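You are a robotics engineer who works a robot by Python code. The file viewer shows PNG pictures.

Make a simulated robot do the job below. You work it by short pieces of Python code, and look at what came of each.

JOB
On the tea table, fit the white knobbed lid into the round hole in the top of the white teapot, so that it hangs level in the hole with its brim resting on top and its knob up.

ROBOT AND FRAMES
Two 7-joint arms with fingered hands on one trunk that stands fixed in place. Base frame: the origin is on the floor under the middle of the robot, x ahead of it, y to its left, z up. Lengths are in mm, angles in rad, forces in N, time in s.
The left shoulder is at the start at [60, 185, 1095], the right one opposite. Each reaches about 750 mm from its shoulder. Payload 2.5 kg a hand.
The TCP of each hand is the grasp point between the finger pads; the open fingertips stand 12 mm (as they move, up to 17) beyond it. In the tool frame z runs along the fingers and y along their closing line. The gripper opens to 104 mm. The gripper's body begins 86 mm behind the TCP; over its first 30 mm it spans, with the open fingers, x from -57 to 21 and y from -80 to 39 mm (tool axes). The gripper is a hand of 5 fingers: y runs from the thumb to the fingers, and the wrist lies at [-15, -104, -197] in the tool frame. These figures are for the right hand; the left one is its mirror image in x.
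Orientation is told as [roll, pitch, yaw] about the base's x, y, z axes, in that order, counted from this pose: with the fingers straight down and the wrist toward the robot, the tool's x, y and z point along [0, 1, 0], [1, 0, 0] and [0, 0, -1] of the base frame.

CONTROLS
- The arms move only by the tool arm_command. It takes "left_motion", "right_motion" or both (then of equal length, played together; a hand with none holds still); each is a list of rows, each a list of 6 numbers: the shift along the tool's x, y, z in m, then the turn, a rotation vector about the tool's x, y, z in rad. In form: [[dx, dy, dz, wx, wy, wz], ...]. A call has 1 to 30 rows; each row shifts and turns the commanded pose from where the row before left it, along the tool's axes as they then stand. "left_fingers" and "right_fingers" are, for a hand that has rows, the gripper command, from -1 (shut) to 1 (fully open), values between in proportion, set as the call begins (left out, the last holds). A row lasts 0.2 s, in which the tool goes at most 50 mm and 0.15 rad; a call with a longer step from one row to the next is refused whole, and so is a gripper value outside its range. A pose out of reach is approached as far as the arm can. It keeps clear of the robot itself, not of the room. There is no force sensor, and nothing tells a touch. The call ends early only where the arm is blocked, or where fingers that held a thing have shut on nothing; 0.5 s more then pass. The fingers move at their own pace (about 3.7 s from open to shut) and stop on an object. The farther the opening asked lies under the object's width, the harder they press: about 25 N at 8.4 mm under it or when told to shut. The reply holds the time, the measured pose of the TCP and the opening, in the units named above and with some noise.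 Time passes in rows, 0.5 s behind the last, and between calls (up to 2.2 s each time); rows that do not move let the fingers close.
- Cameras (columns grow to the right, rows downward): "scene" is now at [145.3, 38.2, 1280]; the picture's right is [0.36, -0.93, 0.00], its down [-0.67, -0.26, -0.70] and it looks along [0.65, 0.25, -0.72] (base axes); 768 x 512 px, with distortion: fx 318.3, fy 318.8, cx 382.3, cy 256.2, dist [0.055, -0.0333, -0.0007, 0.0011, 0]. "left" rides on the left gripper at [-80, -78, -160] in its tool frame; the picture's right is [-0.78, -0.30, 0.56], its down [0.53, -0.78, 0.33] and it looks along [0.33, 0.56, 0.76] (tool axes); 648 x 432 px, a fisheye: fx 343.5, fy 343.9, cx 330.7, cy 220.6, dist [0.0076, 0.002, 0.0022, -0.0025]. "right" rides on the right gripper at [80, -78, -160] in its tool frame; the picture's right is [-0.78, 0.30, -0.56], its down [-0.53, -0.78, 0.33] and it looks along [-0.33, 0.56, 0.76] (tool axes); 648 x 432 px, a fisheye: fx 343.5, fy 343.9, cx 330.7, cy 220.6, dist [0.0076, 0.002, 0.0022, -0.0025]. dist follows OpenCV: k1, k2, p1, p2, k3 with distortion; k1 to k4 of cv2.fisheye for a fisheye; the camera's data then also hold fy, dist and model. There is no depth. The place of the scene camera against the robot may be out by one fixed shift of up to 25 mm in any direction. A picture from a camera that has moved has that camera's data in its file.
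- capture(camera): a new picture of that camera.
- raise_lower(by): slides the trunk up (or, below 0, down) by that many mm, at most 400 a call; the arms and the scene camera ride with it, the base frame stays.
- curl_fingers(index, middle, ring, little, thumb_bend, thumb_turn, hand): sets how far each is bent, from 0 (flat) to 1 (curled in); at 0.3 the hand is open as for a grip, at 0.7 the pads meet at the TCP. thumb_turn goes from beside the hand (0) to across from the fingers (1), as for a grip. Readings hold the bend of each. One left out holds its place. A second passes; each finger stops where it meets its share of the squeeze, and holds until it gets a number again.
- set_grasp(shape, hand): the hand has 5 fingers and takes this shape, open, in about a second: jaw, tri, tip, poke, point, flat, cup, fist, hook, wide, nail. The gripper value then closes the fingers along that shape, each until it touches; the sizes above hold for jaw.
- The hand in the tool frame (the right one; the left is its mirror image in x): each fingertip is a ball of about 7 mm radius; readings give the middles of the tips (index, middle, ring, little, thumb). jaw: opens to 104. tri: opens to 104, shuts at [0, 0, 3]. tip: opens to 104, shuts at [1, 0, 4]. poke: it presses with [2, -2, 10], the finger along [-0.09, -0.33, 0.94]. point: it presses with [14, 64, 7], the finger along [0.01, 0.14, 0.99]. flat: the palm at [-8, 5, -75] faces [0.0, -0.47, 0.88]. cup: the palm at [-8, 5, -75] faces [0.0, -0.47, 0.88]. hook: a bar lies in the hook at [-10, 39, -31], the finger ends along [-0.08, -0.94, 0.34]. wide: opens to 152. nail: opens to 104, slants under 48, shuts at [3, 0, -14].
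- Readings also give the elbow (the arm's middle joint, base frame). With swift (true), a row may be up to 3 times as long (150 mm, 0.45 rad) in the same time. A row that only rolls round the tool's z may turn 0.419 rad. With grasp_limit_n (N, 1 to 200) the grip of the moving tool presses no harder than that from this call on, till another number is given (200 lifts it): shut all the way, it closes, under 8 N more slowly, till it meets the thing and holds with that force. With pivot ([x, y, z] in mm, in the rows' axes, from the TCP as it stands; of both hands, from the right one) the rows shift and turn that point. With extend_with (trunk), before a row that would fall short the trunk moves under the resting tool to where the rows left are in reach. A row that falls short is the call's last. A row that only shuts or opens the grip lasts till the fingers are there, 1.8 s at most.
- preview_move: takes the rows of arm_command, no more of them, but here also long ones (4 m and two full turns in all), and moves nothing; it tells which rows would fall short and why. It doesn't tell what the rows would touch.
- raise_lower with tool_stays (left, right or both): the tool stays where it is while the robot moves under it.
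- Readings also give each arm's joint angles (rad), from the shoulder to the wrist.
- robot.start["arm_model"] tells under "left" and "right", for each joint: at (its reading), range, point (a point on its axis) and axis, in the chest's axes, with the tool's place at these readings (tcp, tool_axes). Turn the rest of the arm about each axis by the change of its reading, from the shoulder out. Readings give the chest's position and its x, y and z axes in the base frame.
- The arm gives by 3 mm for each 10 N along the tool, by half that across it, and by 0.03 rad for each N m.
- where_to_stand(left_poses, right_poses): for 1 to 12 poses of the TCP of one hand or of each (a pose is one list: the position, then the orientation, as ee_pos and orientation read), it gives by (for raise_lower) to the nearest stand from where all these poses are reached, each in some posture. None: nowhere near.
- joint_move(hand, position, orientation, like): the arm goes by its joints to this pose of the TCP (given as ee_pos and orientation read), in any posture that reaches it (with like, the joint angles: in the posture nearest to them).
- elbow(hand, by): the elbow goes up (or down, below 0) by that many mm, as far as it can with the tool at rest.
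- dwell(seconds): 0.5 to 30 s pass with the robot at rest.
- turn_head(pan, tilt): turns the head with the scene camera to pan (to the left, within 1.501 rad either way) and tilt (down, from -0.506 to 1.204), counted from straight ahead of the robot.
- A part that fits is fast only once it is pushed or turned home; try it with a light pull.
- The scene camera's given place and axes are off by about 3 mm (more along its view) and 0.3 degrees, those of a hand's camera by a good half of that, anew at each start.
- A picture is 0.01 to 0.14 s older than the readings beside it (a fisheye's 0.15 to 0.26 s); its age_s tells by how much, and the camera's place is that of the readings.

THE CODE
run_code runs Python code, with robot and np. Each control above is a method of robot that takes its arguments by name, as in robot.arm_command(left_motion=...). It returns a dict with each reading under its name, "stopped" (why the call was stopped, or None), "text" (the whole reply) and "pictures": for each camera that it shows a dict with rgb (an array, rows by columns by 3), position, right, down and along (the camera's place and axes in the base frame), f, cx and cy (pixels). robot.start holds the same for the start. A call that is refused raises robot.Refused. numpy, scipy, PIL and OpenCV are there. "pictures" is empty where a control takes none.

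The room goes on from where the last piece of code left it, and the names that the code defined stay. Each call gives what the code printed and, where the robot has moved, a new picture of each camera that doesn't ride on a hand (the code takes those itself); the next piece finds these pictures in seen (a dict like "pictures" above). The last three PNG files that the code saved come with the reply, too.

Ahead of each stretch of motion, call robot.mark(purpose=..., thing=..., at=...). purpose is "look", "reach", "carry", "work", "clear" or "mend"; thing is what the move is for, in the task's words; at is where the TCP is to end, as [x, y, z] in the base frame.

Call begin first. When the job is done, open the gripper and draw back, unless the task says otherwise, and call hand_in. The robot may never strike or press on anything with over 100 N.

Request:
begin()

```text
The code runs in /workdir/runs/start0.
t: 0.0
left_ee_pos: [342.4, 374.4, 1074.5]
left_orientation: [0.0, 0.001, -0.001]
left_opening: 103.6
left_shape: jaw
left_bend: [0.3, 0.3, 0.3, 0.3, 0.3, 0.97]
left_fingertips: [[-5.4, 58.6, 3.5], [10.8, 59.1, 4.5], [28.5, 59.4, 0.1], [42.8, 56.4, -18.5], [0.1, -59.1, 1.7]]
left_joint angles: [-0.129, 1.487, 0.963, 1.988, 1.59, -1.765, 0.353]
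left_elbow: [72.8, 456.5, 1087.6]
right_ee_pos: [406.4, 75.6, 1109.2]
right_orientation: [-0.002, 0.002, -0.001]
right_opening: 103.7
right_shape: jaw
right_bend: [0.3, 0.3, 0.3, 0.3, 0.3, 0.97]
right_fingertips: [[6.0, 58.0, 3.1], [-10.7, 59.4, 4.6], [-27.6, 59.0, 0.0], [-43.2, 57.3, -19.6], [-0.3, -59.0, 2.2]]
right_joint angles: [2.119, 0.086, -1.365, 1.566, -1.674, 1.766, -1.681]
right_elbow: [288.6, -187.4, 1240.5]
trunk travel left (down, up): [-650.0, 200.0]
chest position: [3.1, 2.4, 1095.0]
chest axes: [[1.0, -0.0002, -0.0028], [0.0002, 1.0, -0.0023], [0.0028, 0.0023, 1.0]]
head pan, tilt: [0.367, 0.798]
at 0 s; pictures: scene
```

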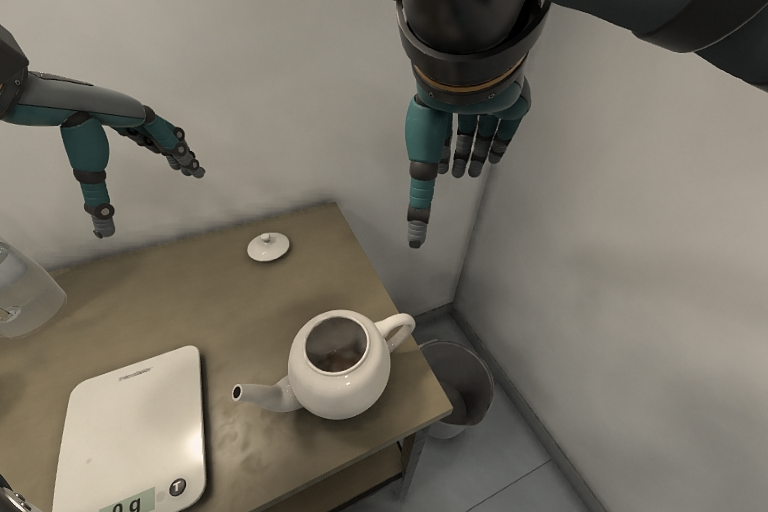

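```python
from PIL import Image
import json
print(robot.start.keys())
print(robot.start['arm_model'])
P={}
for c in ['scene','left','right']:
    r=robot.capture(camera=c)
    p=r['pictures'][c]; P[c]=p
    print(c,{k:v for k,v in p.items() if k!='rgb'})
    im=Image.fromarray(p['rgb']); im=im.resize((im.width*2,im.height*2),Image.LANCZOS); im.save(c+'0.png')
```

```text
dict_keys(['stopped', 'text', 't', 'left_ee_pos', 'left_orientation', 'left_opening', 'left_shape', 'left_bend', 'left_fingertips', 'left_joint angles', 'left_elbow', 'right_ee_pos', 'right_orientation', 'right_opening', 'right_shape', 'right_bend', 'right_fingertips', 'right_joint angles', 'right_elbow', 'trunk travel left (down, up)', 'chest position', 'chest axes', 'head pan, tilt', 'pictures', 'arm_model'])
{'left': {'at': [-0.12881, 1.4865, 0.96412, 1.98828, 1.59052, -1.7654, 0.35291], 'range': [[-1.15192, 2.96706], [-0.40143, 2.56563], [-2.56563, 2.56563], [0.03491, 2.51327], [-2.86234, 2.86234], [-2.00713, 2.00713], [-3.00197, 3.00197]], 'point': [[56.9, 122.3, 0.4], [56.9, 182.5, 0.5], [56.0, 263.2, -6.0], [67.4, 452.9, -6.6], [122.8, 443.7, 55.9], [229.5, 384.4, 179.0], [262.8, 384.5, 135.2]], 'axis': [[0.0, -1.0, -0.0023], [0.9921, 0.0003, -0.1255], [0.0106, -0.9966, 0.0812], [0.7437, -0.0464, -0.6669], [-0.6153, 0.3424, -0.71], [-0.276, -0.9373, -0.2128], [-0.6055, -0.0024, 0.7958]], 'slides': [False, False, False, False, False, False, False], 'tcp': [334.9, 370.0, -17.8], 'tool_axes': [[0.001, 1.0, 0.0038], [1.0, -0.0011, 0.0046], [0.0046, 0.0038, -1.0]]}, 'right': {'at': [2.11848, 0.08587, -1.36397, 1.56539, -1.67307, 1.76697, -1.68093], 'range': [[-1.15192, 2.96706], [-0.40143, 2.56563], [-2.56563, 2.56563], [0.03491, 2.51327], [-2.86234, 2.86234], [-2.00713, 2.00713], [-3.00197, 3.00197]],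 'point': [[56.9, -127.3, -0.2], [56.9, -187.5, -0.3], [125.7, -194.6, 41.9], [285.4, -191.5, 144.8], [299.9, -113.9, 173.4], [294.5, 55.0, 212.3], [327.8, 55.2, 168.5]], 'axis': [[0.0, -1.0, -0.0023], [0.5231, 0.002, -0.8523], [0.8491, -0.087, 0.5209], [-0.5269, -0.2064, 0.8245], [-0.0312, 0.9741, 0.2239], [-0.7911, 0.1128, -0.6012], [0.6053, 0.0023, -0.796]], 'slides': [False, False, False, False, False, False, False], 'tcp': [399.8, 70.7, 15.5], 'tool_axes': [[0.001, 1.0, 0.0037], [1.0, -0.001, 0.0043], [0.0043, 0.0037, -1.0]]}}
scene {'position': array([ 145.3,   38.2, 1280. ]), 'right': array([ 0.3587, -0.9335,  0.0011]), 'down': array([-0.6699, -0.2582, -0.6961]), 'along': array([ 0.6501,  0.2489, -0.7179]), 'f': 318.3, 'cx': 382.3, 'cy': 256.2, 'fy': 318.8, 'dist': array([ 0.055 , -0.0333, -0.0007,  0.0011,  0.    ]), 'model': 'radial', 'age_s': 0.043}
left {'position': array([ 266.1,  294.5, 1235.1]), 'right': array([-0.2972, -0.7756, -0.5569]), 'down': array([-0.7763,  0.5358, -0.3321]), 'along': array([ 0.5559,  0.3337, -0.7613]), 'f': 343.5, 'cx': 330.7, 'cy': 220.6, 'fy': 343.9, 'dist': array([ 0.0076,  0.002 ,  0.0022, -0.0025]), 'model': 'fisheye', 'age_s': 0.231}
right {'position': array([ 330.1,  157.6, 1268.5]), 'right': array([ 0.2969, -0.7749,  0.5581]), 'down': array([-0.7759, -0.5365, -0.332 ]), 'along': array([ 0.5567, -0.3345, -0.7605]), 'f': 343.5, 'cx': 330.7, 'cy': 220.6, 'fy': 343.9, 'dist': array([ 0.0076,  0.002 ,  0.0022, -0.0025]), 'model': 'fisheye', 'age_s': 0.178}
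at 0 s; pictures: scene0.png, left0.png, right0.png
```

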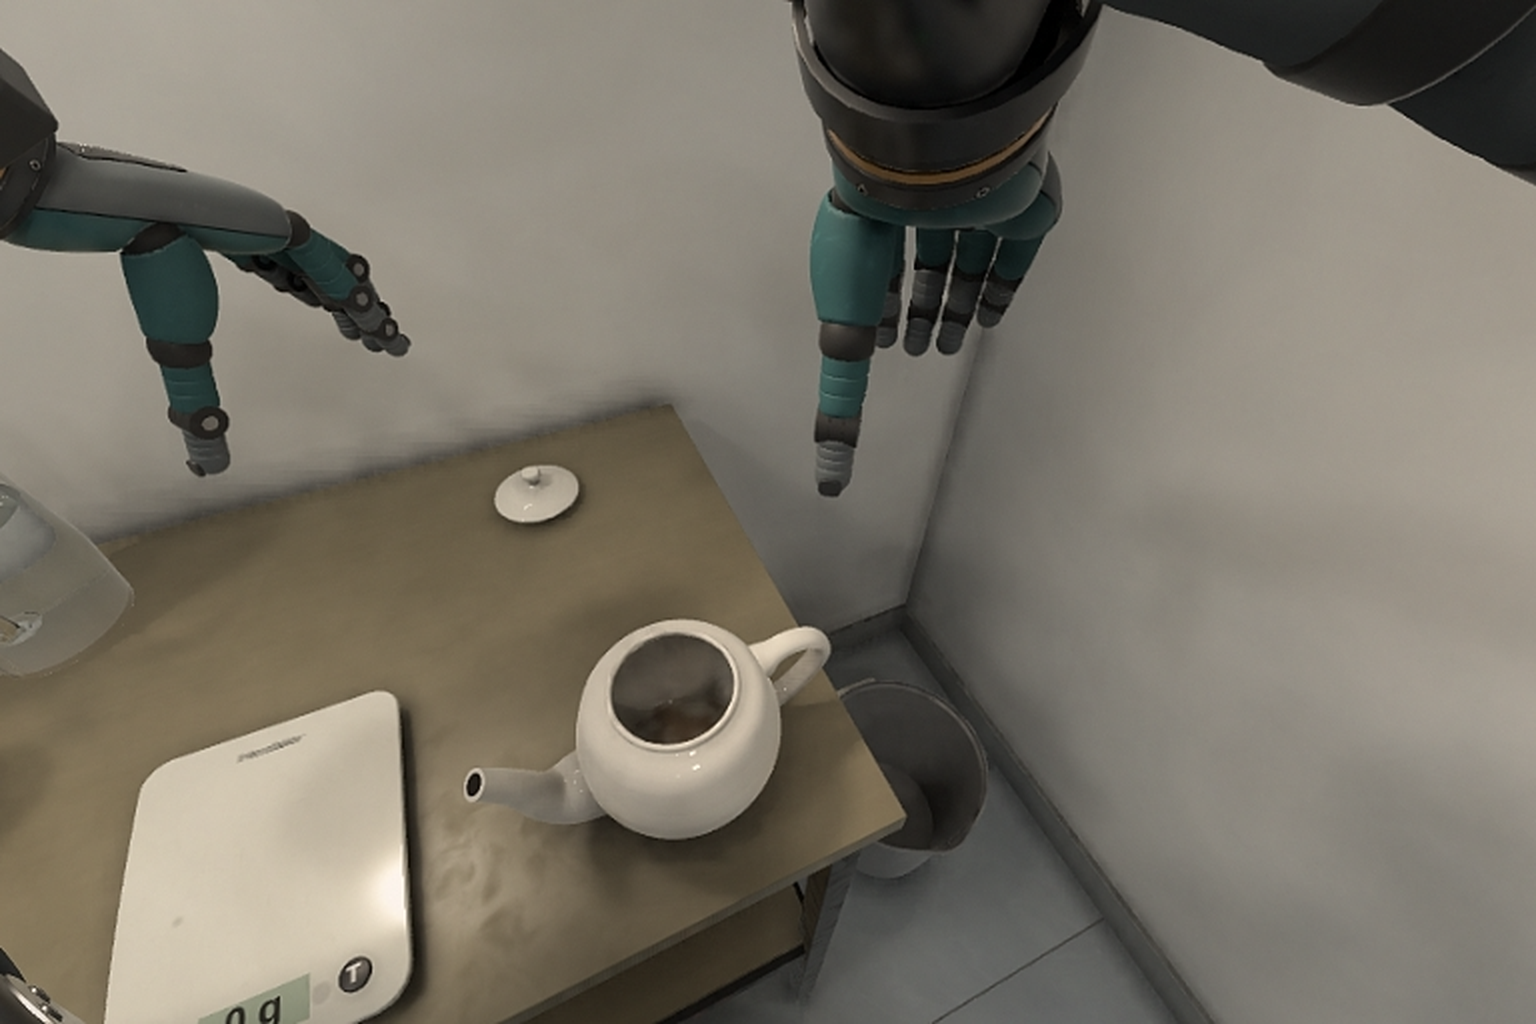

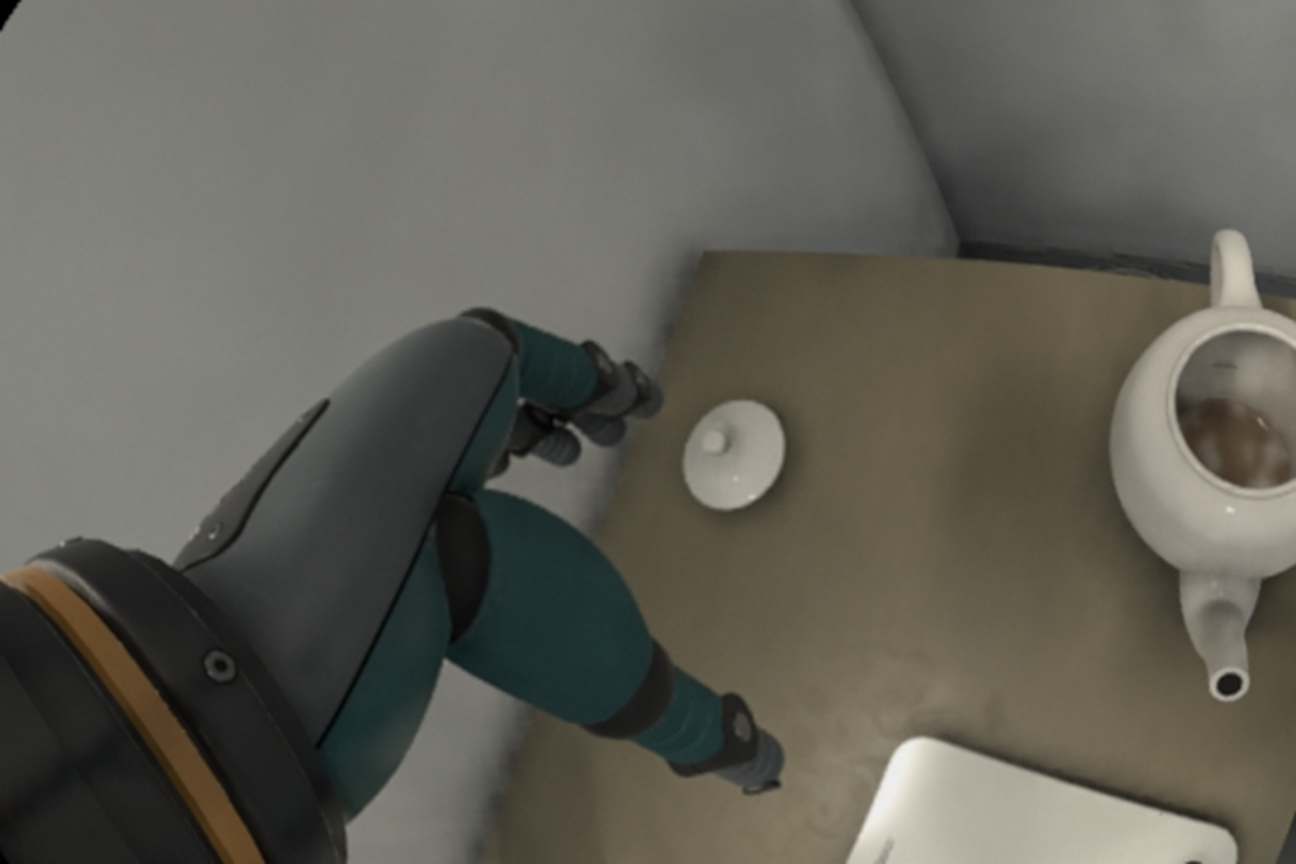

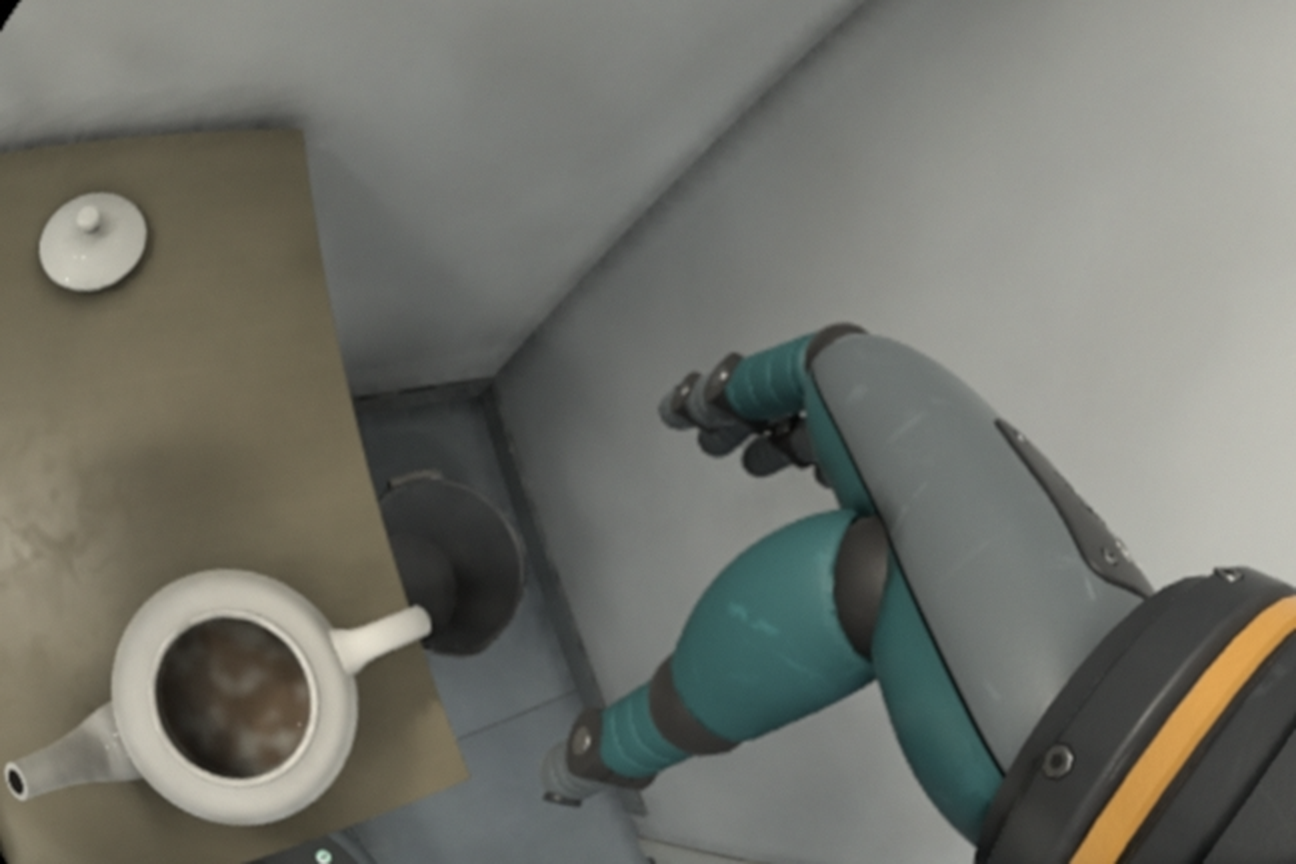

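```python
import cv2
from scipy.optimize import least_squares
from scipy.spatial.transform import Rotation as Rot
def Kmat(p): return np.array([[p['f'],0,p['cx']],[0,p['fy'],p['cy']],[0,0,1.]])
def Rcam(p):
    R=np.array([p['right'],p['down'],p['along']],float)
    u,s,vt=np.linalg.svd(R); return u@vt
def ray(p,uv):
    uv=np.array(uv,float).reshape(-1,1,2)
    if p['model']=='fisheye': n=cv2.fisheye.undistortPoints(uv,Kmat(p),np.array(p['dist'],float))
    else: n=cv2.undistortPoints(uv,Kmat(p),np.array(p['dist'],float))
    n=n.reshape(-1,2); d=np.c_[n,np.ones(len(n))]@Rcam(p)
    d/=np.linalg.norm(d,axis=1)[:,None]
    return d if len(d)>1 else d[0]
def proj(p,X):
    X=np.array(X,float).reshape(-1,3); c=(X-p['position'])@Rcam(p).T
    if p['model']=='fisheye':
        r=np.hypot(c[:,0],c[:,1]); th=np.arctan2(r,c[:,2]); k=p['dist']
        td=th*(1+k[0]*th**2+k[1]*th**4+k[2]*th**6+k[3]*th**8)
        uv=np.c_[p['f']*td*c[:,0]/r+p['cx'],p['fy']*td*c[:,1]/r+p['cy']]
    else:
        uv=cv2.projectPoints(c.reshape(-1,1,3),np.zeros(3),np.zeros(3),Kmat(p),np.array(p['dist'],float))[0].reshape(-1,2)
    return uv if len(uv)>1 else uv[0]
def tri(obs):
    A=np.zeros((3,3));b=np.zeros(3)
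    for p,uv in obs:
        d=ray(p,uv);M=np.eye(3)-np.outer(d,d);A+=M;b+=M@p['position']
    X=np.linalg.solve(A,b)
    return X,[np.round(proj(p,X)-uv,1) for p,uv in obs]
def onz(p,uv,z):
    d=ray(p,uv); return p['position']+d*(z-p['position'][2])/d[2]
def crop(p,c,h,s,name=None,pts=None):
    x0,y0=int(c[0]-h),int(c[1]-h)
    im=Image.fromarray(p['rgb']).crop((x0,y0,x0+2*h,y0+2*h)).resize((2*h*s,2*h*s),Image.BICUBIC)
    a=np.array(im)
    if pts is not None:
        for q in np.array(pts).reshape(-1,2):
            cv2.circle(a,(int(round((q[0]-x0+.5)*s-.5)),int(round((q[1]-y0+.5)*s-.5))),1,(255,0,0),-1)
    if name: Image.fromarray(a).save(name)
    return a
a=np.hstack([crop(P['scene'],(268,247),32,8),crop(P['left'],(367,227),32,8),crop(P['right'],(47,121),32,8)])
Image.fromarray(a).save('lid.png')
print('knob',tri([(P['left'],(357,220)),(P['right'],(43.5,108))]))
print('knob3',tri([(P['left'],(357,220)),(P['right'],(43.5,108)),(P['scene'],(265,236))]))
print('corner',tri([(P['left'],(352,125.5)),(P['right'],(151,64))]))
print('corner3',tri([(P['left'],(352,125.5)),(P['right'],(151,64)),(P['scene'],(335.5,202))]))
print('spout',tri([(P['left'],(614.3,341.5)),(P['right'],(7.5,390))]))
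print('spout3',tri([(P['left'],(614.3,341.5)),(P['right'],(7.5,390)),(P['scene'],(236.5,392))]))
```

```text
knob (array([517.5525872 , 422.85499639, 854.98377009]), [array([0.9, 0.4]), array([ 0.1, -1. ])])
knob3 (array([518.4270031 , 429.30887537, 844.33607779]), [array([0.7, 4.9]), array([-1.7,  1. ]), array([ 3.7, -3.3])])
corner (array([718.46547914, 373.13298506, 814.67299308]), [array([0.4, 0.2]), array([ 0.1, -0.4])])
corner3 (array([717.63490206, 376.00133103, 808.86332196]), [array([0.9, 3.1]), array([-2. ,  1.3]), array([ 2.4, -3.2])])
spout (array([233.77859358, 236.31013674, 923.64069294]), [array([0.6, 0.5]), array([ 0. , -0.8])])
spout3 (array([227.84769567, 238.42830334, 913.12669581]), [array([-0.8,  7.9]), array([-0.8,  2. ]), array([ 7.2, -5.2])])
at 0 s; pictures: lid.png
```

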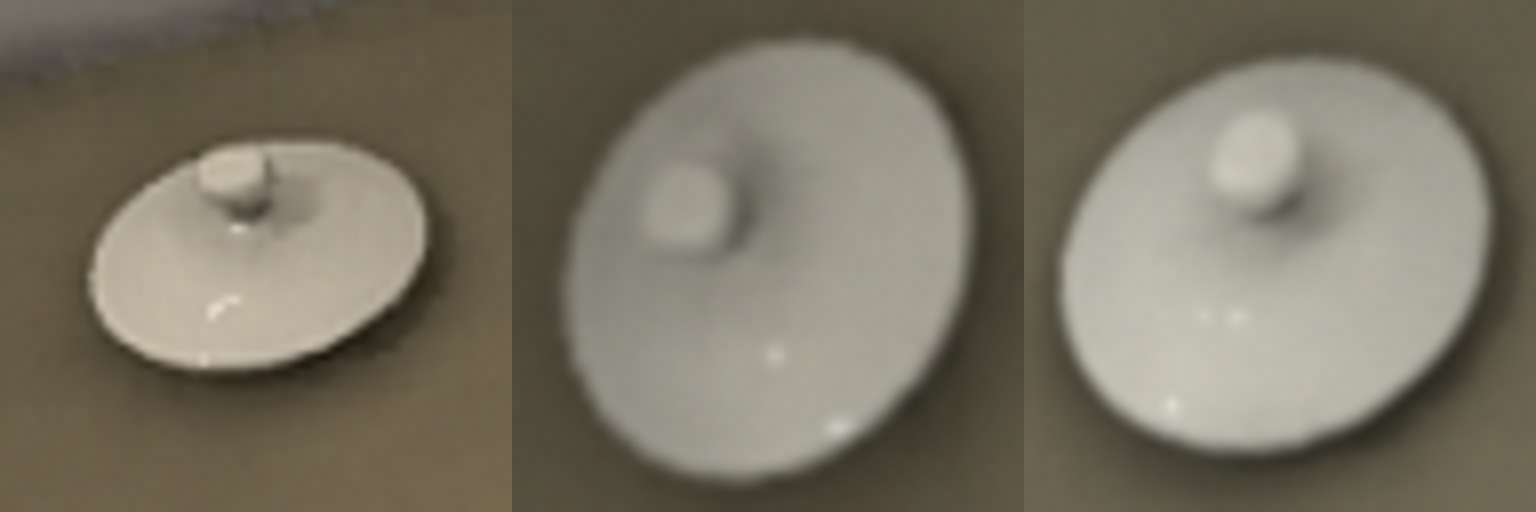

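```python
from scipy.ndimage import map_coordinates, gaussian_filter
def avgcap(c,n=5):
    ps=[robot.capture(camera=c)['pictures'][c] for _ in range(n)]
    p=dict(ps[0]); p['rgb']=np.clip(np.mean([q['rgb'].astype(float) for q in ps],0)+.5,0,255).astype(np.uint8)
    for k in ['position','right','down','along']: p[k]=np.mean([q[k] for q in ps],0)
    p['sd']=np.std([q['position'] for q in ps],0)
    return p
P={c:avgcap(c) for c in P}
for c in P: print(P[c]['position'],P[c]['sd'],P[c]['along'])
def edges(p,ell,w=3,sign=-1,n=72,sig=0.5):
    # ell: array of approximate contour points (closed); find the gradient extremum along outward normal
    g=gaussian_filter(p['rgb'].astype(float).mean(2),sig)
    ell=np.array(ell);t=np.roll(ell,-1,0)-np.roll(ell,1,0);nn=np.c_[t[:,1],-t[:,0]];nn/=np.linalg.norm(nn,axis=1)[:,None]
    nn*=np.sign(((ell-ell.mean(0))*nn).sum(1))[:,None]
    s=np.arange(-w,w+.01,.1);out=[];st=[]
    for q,m in zip(ell,nn):
        pts=q+s[:,None]*m
        v=map_coordinates(g,[pts[:,1],pts[:,0]],order=3,mode='nearest');d=np.gradient(v,s)*sign
        i=d.argmax()
        ok=0<i<len(s)-1 and 2<pts[i,0]<g.shape[1]-3 and 2<pts[i,1]<g.shape[0]-3
        out.append(pts[i]);st.append(d[i] if ok else 0)
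    return np.array(out),np.array(st)
def circ(c,r,n=72,nrm=(0,0,1)):
    a=np.linspace(0,2*np.pi,n,endpoint=False);nrm=np.array(nrm,float);nrm/=np.linalg.norm(nrm)
    e1=np.cross([0,1,0],nrm);e1/=np.linalg.norm(e1);e2=np.cross(nrm,e1)
    return np.array(c)+r*(np.cos(a)[:,None]*e1+np.sin(a)[:,None]*e2)
def ellpts(pts,n=72):
    (cx,cy),(A,B),an=cv2.fitEllipse(np.array(pts,np.float32));a=np.linspace(0,2*np.pi,n,endpoint=False);an=np.radians(an)
    x=A/2*np.cos(a);y=B/2*np.sin(a)
    return np.c_[cx+x*np.cos(an)-y*np.sin(an),cy+x*np.sin(an)+y*np.cos(an)]
def cres(p,uv,c,r,nrm=(0,0,1)):
    d=ray(p,uv);nrm=np.array(nrm,float);t=((np.array(c)-p['position'])@nrm)/(d@nrm)
    X=p['position']+d*t[:,None];return np.linalg.norm(X-c,axis=1)-r
def z2(c,pts,h=32,s=8,off=0): return [((x-off+.5)/s-.5+c[0]-h,(y+.5)/s-.5+c[1]-h) for x,y in pts]
L0={'scene':z2((268,247),[(90,275),(140,185),(310,140),(428,225),(360,325),(225,372),(130,345)]),
'left':z2((367,227),[(565,300),(640,115),(800,38),(972,215),(900,400),(740,483),(620,430)],off=512),
'right':z2((47,121),[(1062,290),(1140,130),(1315,57),(1490,215),(1420,380),(1245,457),(1120,410)],off=1024)}
LE={}
for c in P:
    e,s=edges(P[c],ellpts(L0[c]),2.5);LE[c]=e[s>6];print(c,len(LE[c]))
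f=least_squares(lambda x:np.r_[cres(P['left'],LE['left'],x[:3],x[3]),cres(P['right'],LE['right'],x[:3],x[3])],[518,423,830,40],loss='soft_l1',f_scale=.5)
print('lid',f.x,np.std(f.fun))
f=least_squares(lambda x:np.r_[cres(P['left'],LE['left'],x[:3],x[3],[x[4],x[5],1]),cres(P['right'],LE['right'],x[:3],x[3],[x[4],x[5],1])],[518,423,830,40,0,0],loss='soft_l1',f_scale=.5)
print('lid',f.x,np.std(f.fun))
a=np.hstack([crop(P['scene'],(337,345),50,5),crop(P['left'],(620,205),50,5),crop(P['right'],(117,348),50,5)])
Image.fromarray(a).save('pot.png')
```

```text
[ 145.3   38.2 1280. ] [0. 0. 0.] [ 0.6501  0.2489 -0.7179]
[ 266.1  294.5 1235.1] [0. 0. 0.] [ 0.5559  0.3337 -0.7613]
[ 330.1  157.6 1268.5] [0. 0. 0.] [ 0.5567 -0.3345 -0.7605]
scene 72
left 72
right 72
lid [519.8030502  424.55970177 824.81174196  41.6878983 ] 1.4790796197393932
lid [ 5.19592859e+02  4.24430642e+02  8.24994787e+02  4.14116829e+01
 -6.03640693e-02 -3.56511958e-02] 1.47921196440468
at 0 s; pictures: pot.png
```

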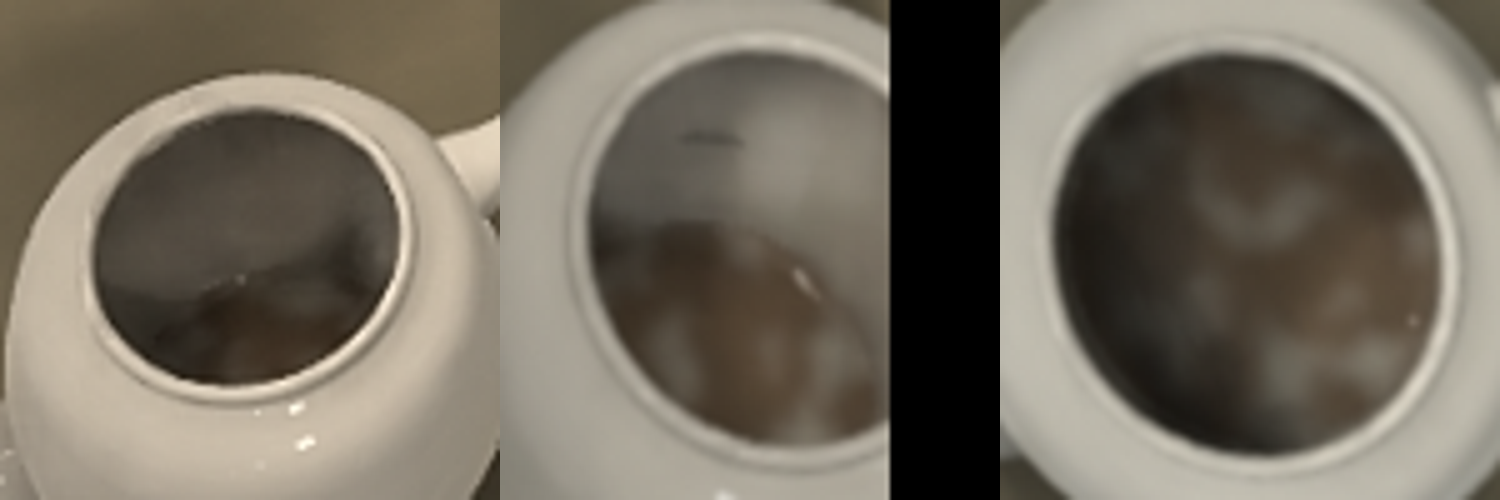

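```python
H0={'scene':z2((337,345),[(93,260),(140,152),(255,107),(360,145),(400,235),(350,340),(235,386),(130,345)],50,5),
'left':z2((620,205),[(589,230),(630,105),(760,50),(880,100),(640,375),(790,447),(880,425)],50,5,off=500),
'right':z2((117,348),[(1055,230),(1105,100),(1230,52),(1380,125),(1443,280),(1390,405),(1270,455),(1120,385)],50,5,off=1000)}
HE={}
for c in P:
    e,s=edges(P[c],ellpts(H0[c]),2.5,sign=1);HE[c]=e[s>6];print(c,len(HE[c]))
f=least_squares(lambda x:np.r_[cres(P['left'],HE['left'],x[:3],x[3]),cres(P['right'],HE['right'],x[:3],x[3])],[330,170,930,40],loss='soft_l1',f_scale=.5)
print('hole',f.x,np.std(f.fun))
def adj(p,d,w):
    q=dict(p);q['position']=p['position']+d;R=Rot.from_rotvec(w).as_matrix()
    for k in ['right','down','along']: q[k]=R@p[k]
    return q
pts={'knob':{'left':z2((367,227),[(683,205)],off=512)[0],'right':z2((47,121),[(1252,153)],off=1024)[0],'scene':z2((268,247),[(232,168)])[0]},
'corner':{'left':(352,125.5),'right':(151,64),'scene':(335.5,202)},
'spout':{'left':(614.3,341.5),'right':(7.5,390),'scene':(236.5,392)}}
cams=['scene','left','right']
def res(x):
    Q={c:adj(P[c],x[6*i:6*i+3],x[6*i+3:6*i+6]/1000) for i,c in enumerate(cams)}
    r=[x[0:3]/14,x[3:6]/4,x[6:9]/1.5,x[9:12]/3,x[12:15]/1.5,x[15:18]/3]
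    y=x[18:]
    for c in cams:
        r.append(cres(Q[c],LE[c],y[0:3],y[3])/1.5); r.append(cres(Q[c],HE[c],y[4:7],y[7])/1.5)
        for j,k in enumerate(pts): r.append((proj(Q[c],y[8+3*j:11+3*j])-pts[k][c])/0.7)
    return np.concatenate(r)
f=least_squares(res,np.r_[np.zeros(18),519,424,825,41,f.x,518,423,855,718,373,815,233,236,923])
np.set_printoptions(precision=2,suppress=True,linewidth=160)
print(f.x[:18].reshape(3,6));print(f.x[18:26].reshape(2,4));print(f.x[26:].reshape(-1,3));print(np.std(f.fun))
print(np.sqrt(np.diag(np.linalg.inv(f.jac.T@f.jac)))[18:])
BA0=f.x.copy()
```

```text
scene 72
left 49
right 72
hole [325.47319594 160.73652975 926.50143886  37.6900447 ] 0.6417934090448871
[[15.34  1.36  4.24 -3.63 -0.36 -2.34]
 [-0.52 -0.49 -0.63 -1.34  1.49  0.95]
 [ 0.35  0.48  0.58  1.78  0.17 -0.12]]
[[517.83 423.72 827.56  41.57]
 [325.32 161.64 928.15  37.34]]
[[516.94 423.63 855.98]
 [718.54 373.48 813.74]
 [234.04 236.47 927.05]]
0.237131343821776
[4.07 3.73 7.32 0.7  1.35 1.59 5.21 0.59 4.37 4.01 7.33 8.54 3.6  8.72 1.63 1.32 5.31]
at 0 s; pictures: none, as the robot has not moved
```

```python
R0=np.array([[0,1,0],[1,0,0],[0,0,-1.]]).T
def RM(o): return Rot.from_euler('xyz',o).as_matrix()@R0
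def rows_from(poses):
    out=[]
    for (p0,A),(p1,B) in zip(poses[:-1],poses[1:]):
        out.append([float(v) for v in np.r_[A.T@(np.array(p1)-np.array(p0))/1000,Rot.from_matrix(A.T@B).as_rotvec()]])
    return out
S=robot.start
cur=(np.array(S['left_ee_pos']),RM(S['left_orientation']))
for y1,y2 in [(0,0),(0,-0.4),(0,-0.7),(-0.4,-0.7),(-0.4,-1.0),(-0.7,-0.7)]:
    ps=[cur,((518,424,910),RM([0,0,y1])),((518,424,850),RM([0,0,y1])),((500,400,960),RM([0,0,y1])),((400,260,1000),RM([0,0,(y1+y2)/2])),((325,161,995),RM([0,0,y2])),((325,161,950),RM([0,0,y2]))]
    r=robot.preview_move(left_motion=rows_from(ps))
    print(y1,y2,r['text'][:700]);print()
```

```text
0 0 left hand would fall short: row 5, 6 (row 5: joint 4 at its end (1 is at the shoulder); short by 22.0 mm and 0.0 rad; the last pose is in reach with the trunk moved by -100.0 mm; with extend_with the robot looks for a place from which the rows are in reach)
left fingertips at the last pose, as now bent (base frame): [[380.0, 154.0, 947.0], [381.0, 171.0, 946.0], [382.0, 188.0, 950.0], [379.0, 203.0, 969.0], [263.0, 160.0, 948.0]]

0 -0.4 left hand would fall short: row 6 (row 6: joint 4 at its end (1 is at the shoulder); short by 43.0 mm and 0.0 rad; the last pose is in reach with the trunk moved by -50.0 mm; with extend_with the robot looks for a place from which the rows are in reach)
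left fingertips at the last pose, as now bent (base frame): [[374.0, 132.0, 947.0], [381.0, 148.0, 946.0], [389.0, 163.0, 950.0], [392.0, 178.0, 969.0], [268.0, 183.0, 948.0]]

0 -0.7 every row is in reach
left fingertips at the last pose, as now bent (base frame): [[363.0, 119.0, 947.0], [375.0, 131.0, 946.0], [386.0, 143.0, 950.0], [394.0, 157.0, 969.0], [277.0, 198.0, 948.0]]

-0.4 -0.7 every row is in reach
left fingertips at the last pose, as now bent (base frame): [[363.0, 119.0, 947.0], [375.0, 131.0, 946.0], [386.0, 143.0, 950.0], [394.0, 157.0, 969.0], [277.0, 198.0, 948.0]]

-0.4 -1.0 every row is in reach
left fingertips at the last pose, as now bent (base frame): [[349.0, 108.0, 947.0], [364.0, 117.0, 946.0], [378.0, 125.0, 950.0], [389.0, 136.0, 969.0], [291.0, 210.0, 948.0]]

-0.7 -0.7 every row is in reach
left fingertips at the last pose, as now bent (base frame): [[363.0, 119.0, 947.0], [375.0, 131.0, 946.0], [386.0, 143.0, 950.0], [394.0, 157.0, 969.0], [277.0, 198.0, 948.0]]
at 0 s; pictures: scene
```

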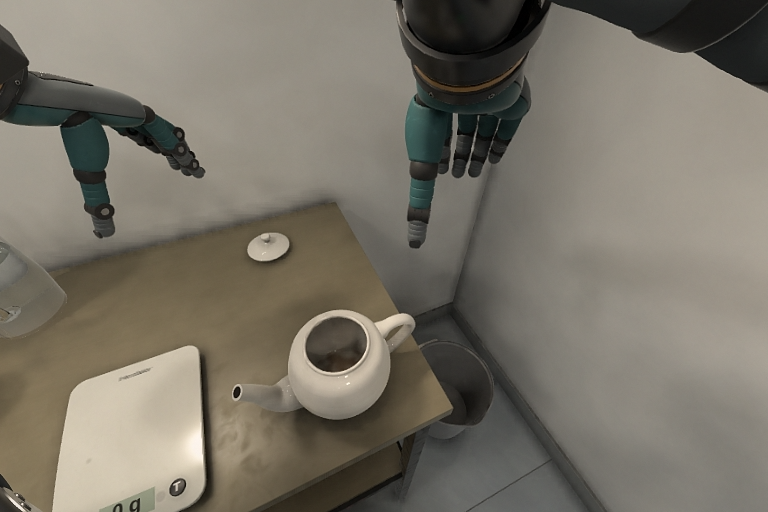

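```python
Q={c:adj(P[c],BA0[6*i:6*i+3],BA0[6*i+3:6*i+6]/1000) for i,c in enumerate(cams)}
for uv in [(335.5,202),(250,220),(150,247),(50,272),(452,409),(240,511)]: print('edge',uv,onz(Q['scene'],uv,813))
for uv in [(352,125.5),(310,235),(245,420)]: print('edgeL',uv,onz(Q['left'],uv,813))
for uv in [(454,309),(600,511),(420,322)]: print('floor',uv,onz(Q['scene'],uv,0))
print('floor corner',tri([(Q['scene'],(453,302)),(Q['right'],(247,188))]))
for z in [813,900,1000,1050]: print('jug',z,onz(Q['scene'],(66,298),z),onz(Q['scene'],(0,240),z),onz(Q['scene'],(20,336),z),'kettle',onz(Q['scene'],(20,495),z))
```

```text
edge (335.5, 202) [718.78 373.22 813.  ]
edge (250, 220) [585.68 523.31 813.  ]
edge (150, 247) [438.32 658.36 813.  ]
edge (50, 272) [317.42 780.06 813.  ]
edge (452, 409) [345.38   3.64 813.  ]
edge (240, 511) [149.19 207.77 813.  ]
edgeL (352, 125.5) [718.5  372.98 813.  ]
edgeL (310, 235) [571.8  522.32 813.  ]
edgeL (245, 420) [327.11 761.2  813.  ]
floor (454, 309) [1117.78   28.09    0.  ]
floor (600, 511) [ 531.8  -554.41    0.  ]
floor (420, 322) [988.36 160.61   0.  ]
floor corner (array([1083.77,   40.21,   95.57]), [array([ 0.2, -0.1]), array([-0.3,  0.1])])
jug 813 [286.15 690.36 813.  ] [337.47 976.99 813.  ] [204.12 687.77 813.  ] kettle [ 55.71 465.18 813.  ]
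jug 900 [262.98 570.21 900.  ] [304.82 803.92 900.  ] [196.09 568.1  900.  ] kettle [ 75.08 386.6  900.  ]
jug 1000 [ 236.35  432.1  1000.  ] [ 267.3   604.99 1000.  ] [ 186.86  430.54 1000.  ] kettle [  97.35  296.28 1000.  ]
jug 1050 [ 223.03  363.05 1050.  ] [ 248.53  505.53 1050.  ] [ 182.25  361.77 1050.  ] kettle [ 108.48  251.12 1050.  ]
at 0 s; pictures: none, as the robot has not moved
```

```python
from scipy.spatial.transform import Slerp
from math import comb
def path(ctrl,Ra,Rb,n):
    ctrl=np.array(ctrl,float);k=len(ctrl)-1
    u=np.linspace(0,1,400);B=sum(comb(k,i)*(u**i*(1-u)**(k-i))[:,None]*ctrl[i] for i in range(k+1))
    L=np.r_[0,np.cumsum(np.linalg.norm(np.diff(B,axis=0),axis=1))];L/=L[-1]
    t=np.linspace(0,1,n+1);s=(1-np.cos(np.pi*t))/2
    pp=np.c_[[np.interp(s,L,B[:,j]) for j in range(3)]].T
    RR=Slerp([0,1],Rot.from_matrix([Ra,Rb]))(s).as_matrix()
    return list(zip(pp,RR))
def show(r):
    for k in ['t','stopped','left_ee_pos','left_orientation','left_opening','left_bend','left_fingertips','left_joint angles','left_elbow','chest position','right_ee_pos']:
        print(k,r.get(k))
goal=np.array([516.5,422,897.]);Rg=RM([0,0,-0.5])
ps=path([cur[0],(505,419,1030),goal],cur[1],Rg,13);rows=rows_from(ps)
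pv=robot.preview_move(left_motion=rows);print(pv['text'][:300])
assert 'every row is in reach' in pv['text']
robot.mark(purpose='reach',thing='white knobbed lid',at=goal.tolist())
r=robot.set_grasp(shape='tri',hand='left')
r=robot.arm_command(left_motion=rows,left_fingers=-0.1);show(r)
cmd=(goal,Rg)
P1={c:avgcap(c,4) for c in ['scene','right','left']}
for c in ['left','right']:
    im=Image.fromarray(P1[c]['rgb']); im.resize((im.width*2,im.height*2),Image.LANCZOS).save(c+'1.png')
```

```text
every row is in reach
left fingertips at the last pose, as now bent (base frame): [[562.0, 388.0, 894.0], [571.0, 403.0, 893.0], [580.0, 417.0, 897.0], [585.0, 432.0, 916.0], [462.0, 450.0, 895.0]]
t 4.0
stopped None
left_ee_pos [516.9, 423.3, 896.8]
left_orientation [0.002, -0.001, -0.503]
left_opening 44.8
left_bend [0.52, 0.52, 0.95, 0.96, 0.53, 1.0]
left_fingertips [[-9.1, 29.9, 4.6], [8.0, 29.9, 4.4], [24.9, -6.5, -55.2], [35.8, -8.5, -61.9], [0.8, -32.9, 3.3]]
left_joint angles [-1.122, 2.014, 0.824, 1.063, 2.4, -0.901, -0.89]
left_elbow [178.9, 422.4, 1137.1]
chest position [5.3, 2.2, 1095.5]
right_ee_pos [406.4, 75.5, 1109.0]
at 4 s; pictures: scene, left1.png, right1.png
```

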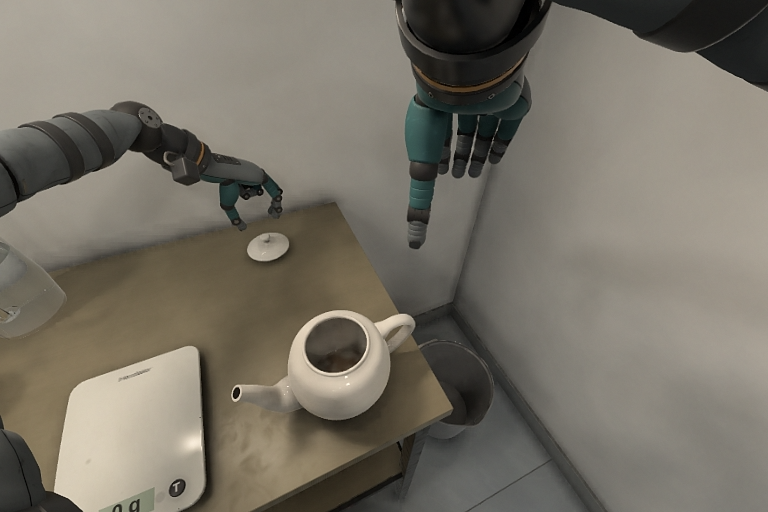

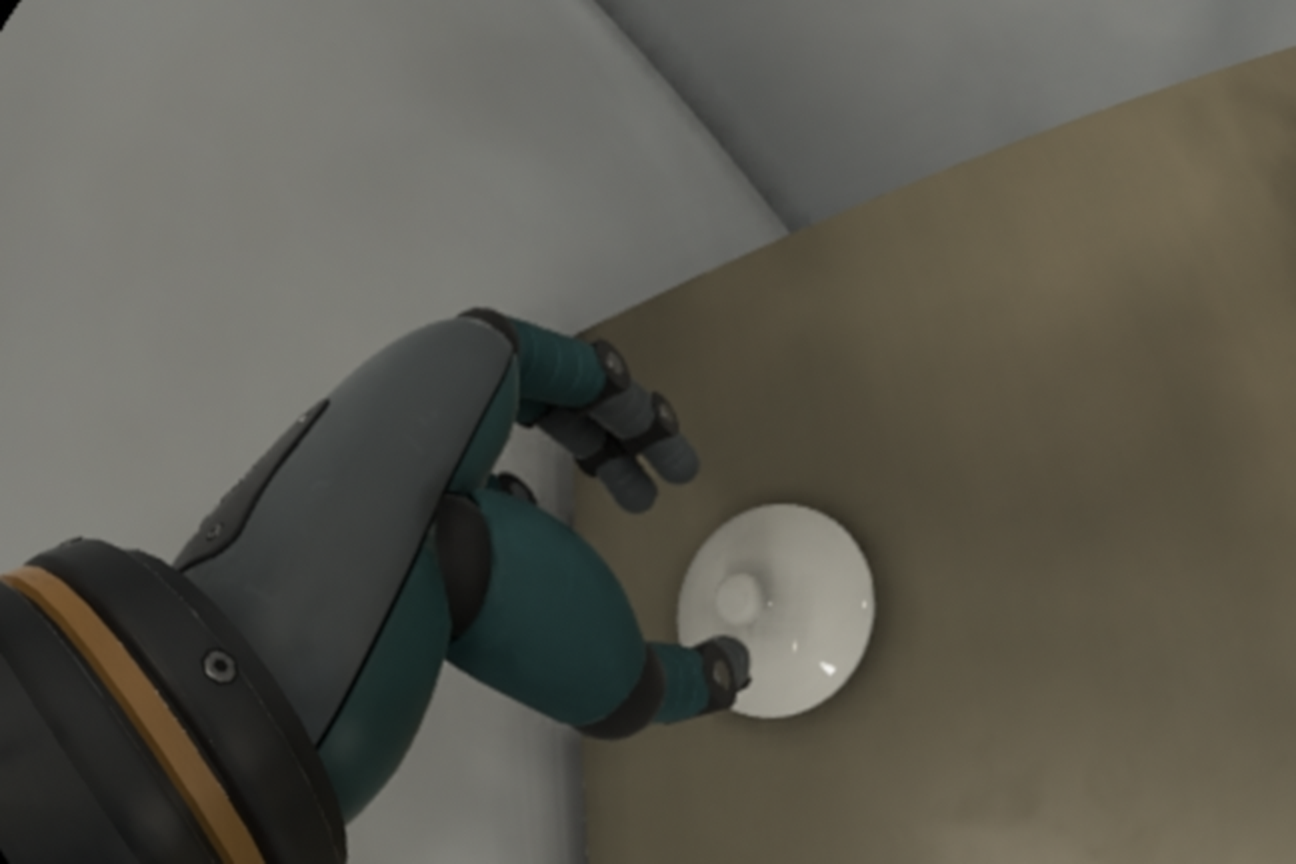

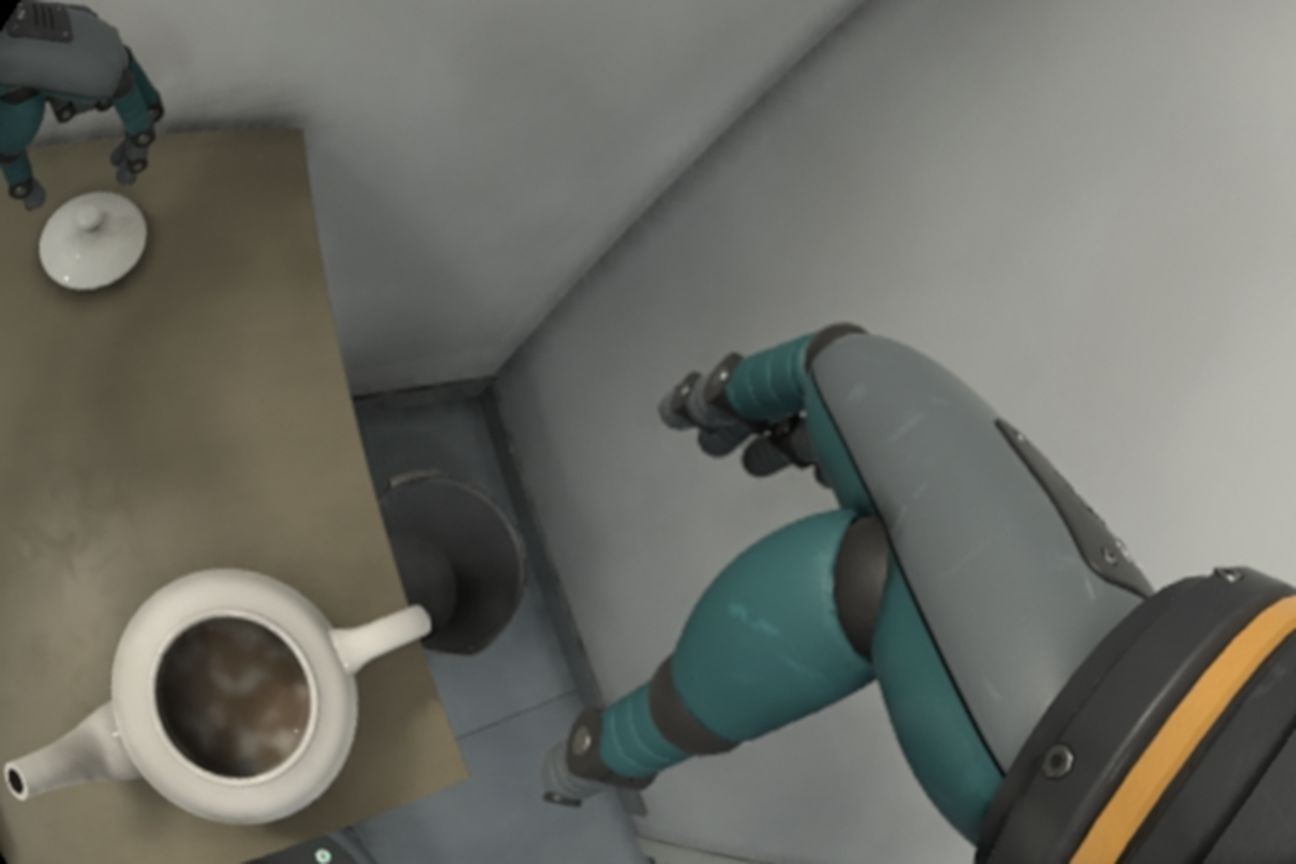

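```python
r1=r
def tips(r):
    return np.array(r['left_ee_pos'])+np.array(r['left_fingertips'])@RM(r['left_orientation']).T
T1=tips(r1)[[0,1,4]]
for c in P1: print(c,P1[c]['position'],P1[c]['along'],proj(P1[c],T1))
crop(P1['left'],(370,290),80,7,'a.png',proj(P1['left'],T1))
Q1={c:adj(P1[c],BA0[6*i:6*i+3],BA0[6*i+3:6*i+6]/1000) for i,c in enumerate(cams)}
Image.fromarray(np.hstack([crop(P1['scene'],(262,230),40,10,None,proj(Q1['scene'],T1)),crop(P1['right'],(42,105),40,10,None,proj(Q1['right'],T1))])).save('b.png')
```

```text
scene [ 146.5   38.3 1279.9] [ 0.65  0.25 -0.72] [[280.68 211.42]
 [276.47 207.18]
 [247.26 221.7 ]]
right [ 330.2  157.7 1268.4] [ 0.56 -0.34 -0.76] [[63.01 86.84]
 [60.   77.49]
 [16.92 96.68]]
left [ 409.9  389.3 1056.5] [ 0.65  0.03 -0.76] [[337.31 236.73]
 [315.72 250.76]
 [357.12 339.38]]
at 4 s; pictures: a.png, b.png
```

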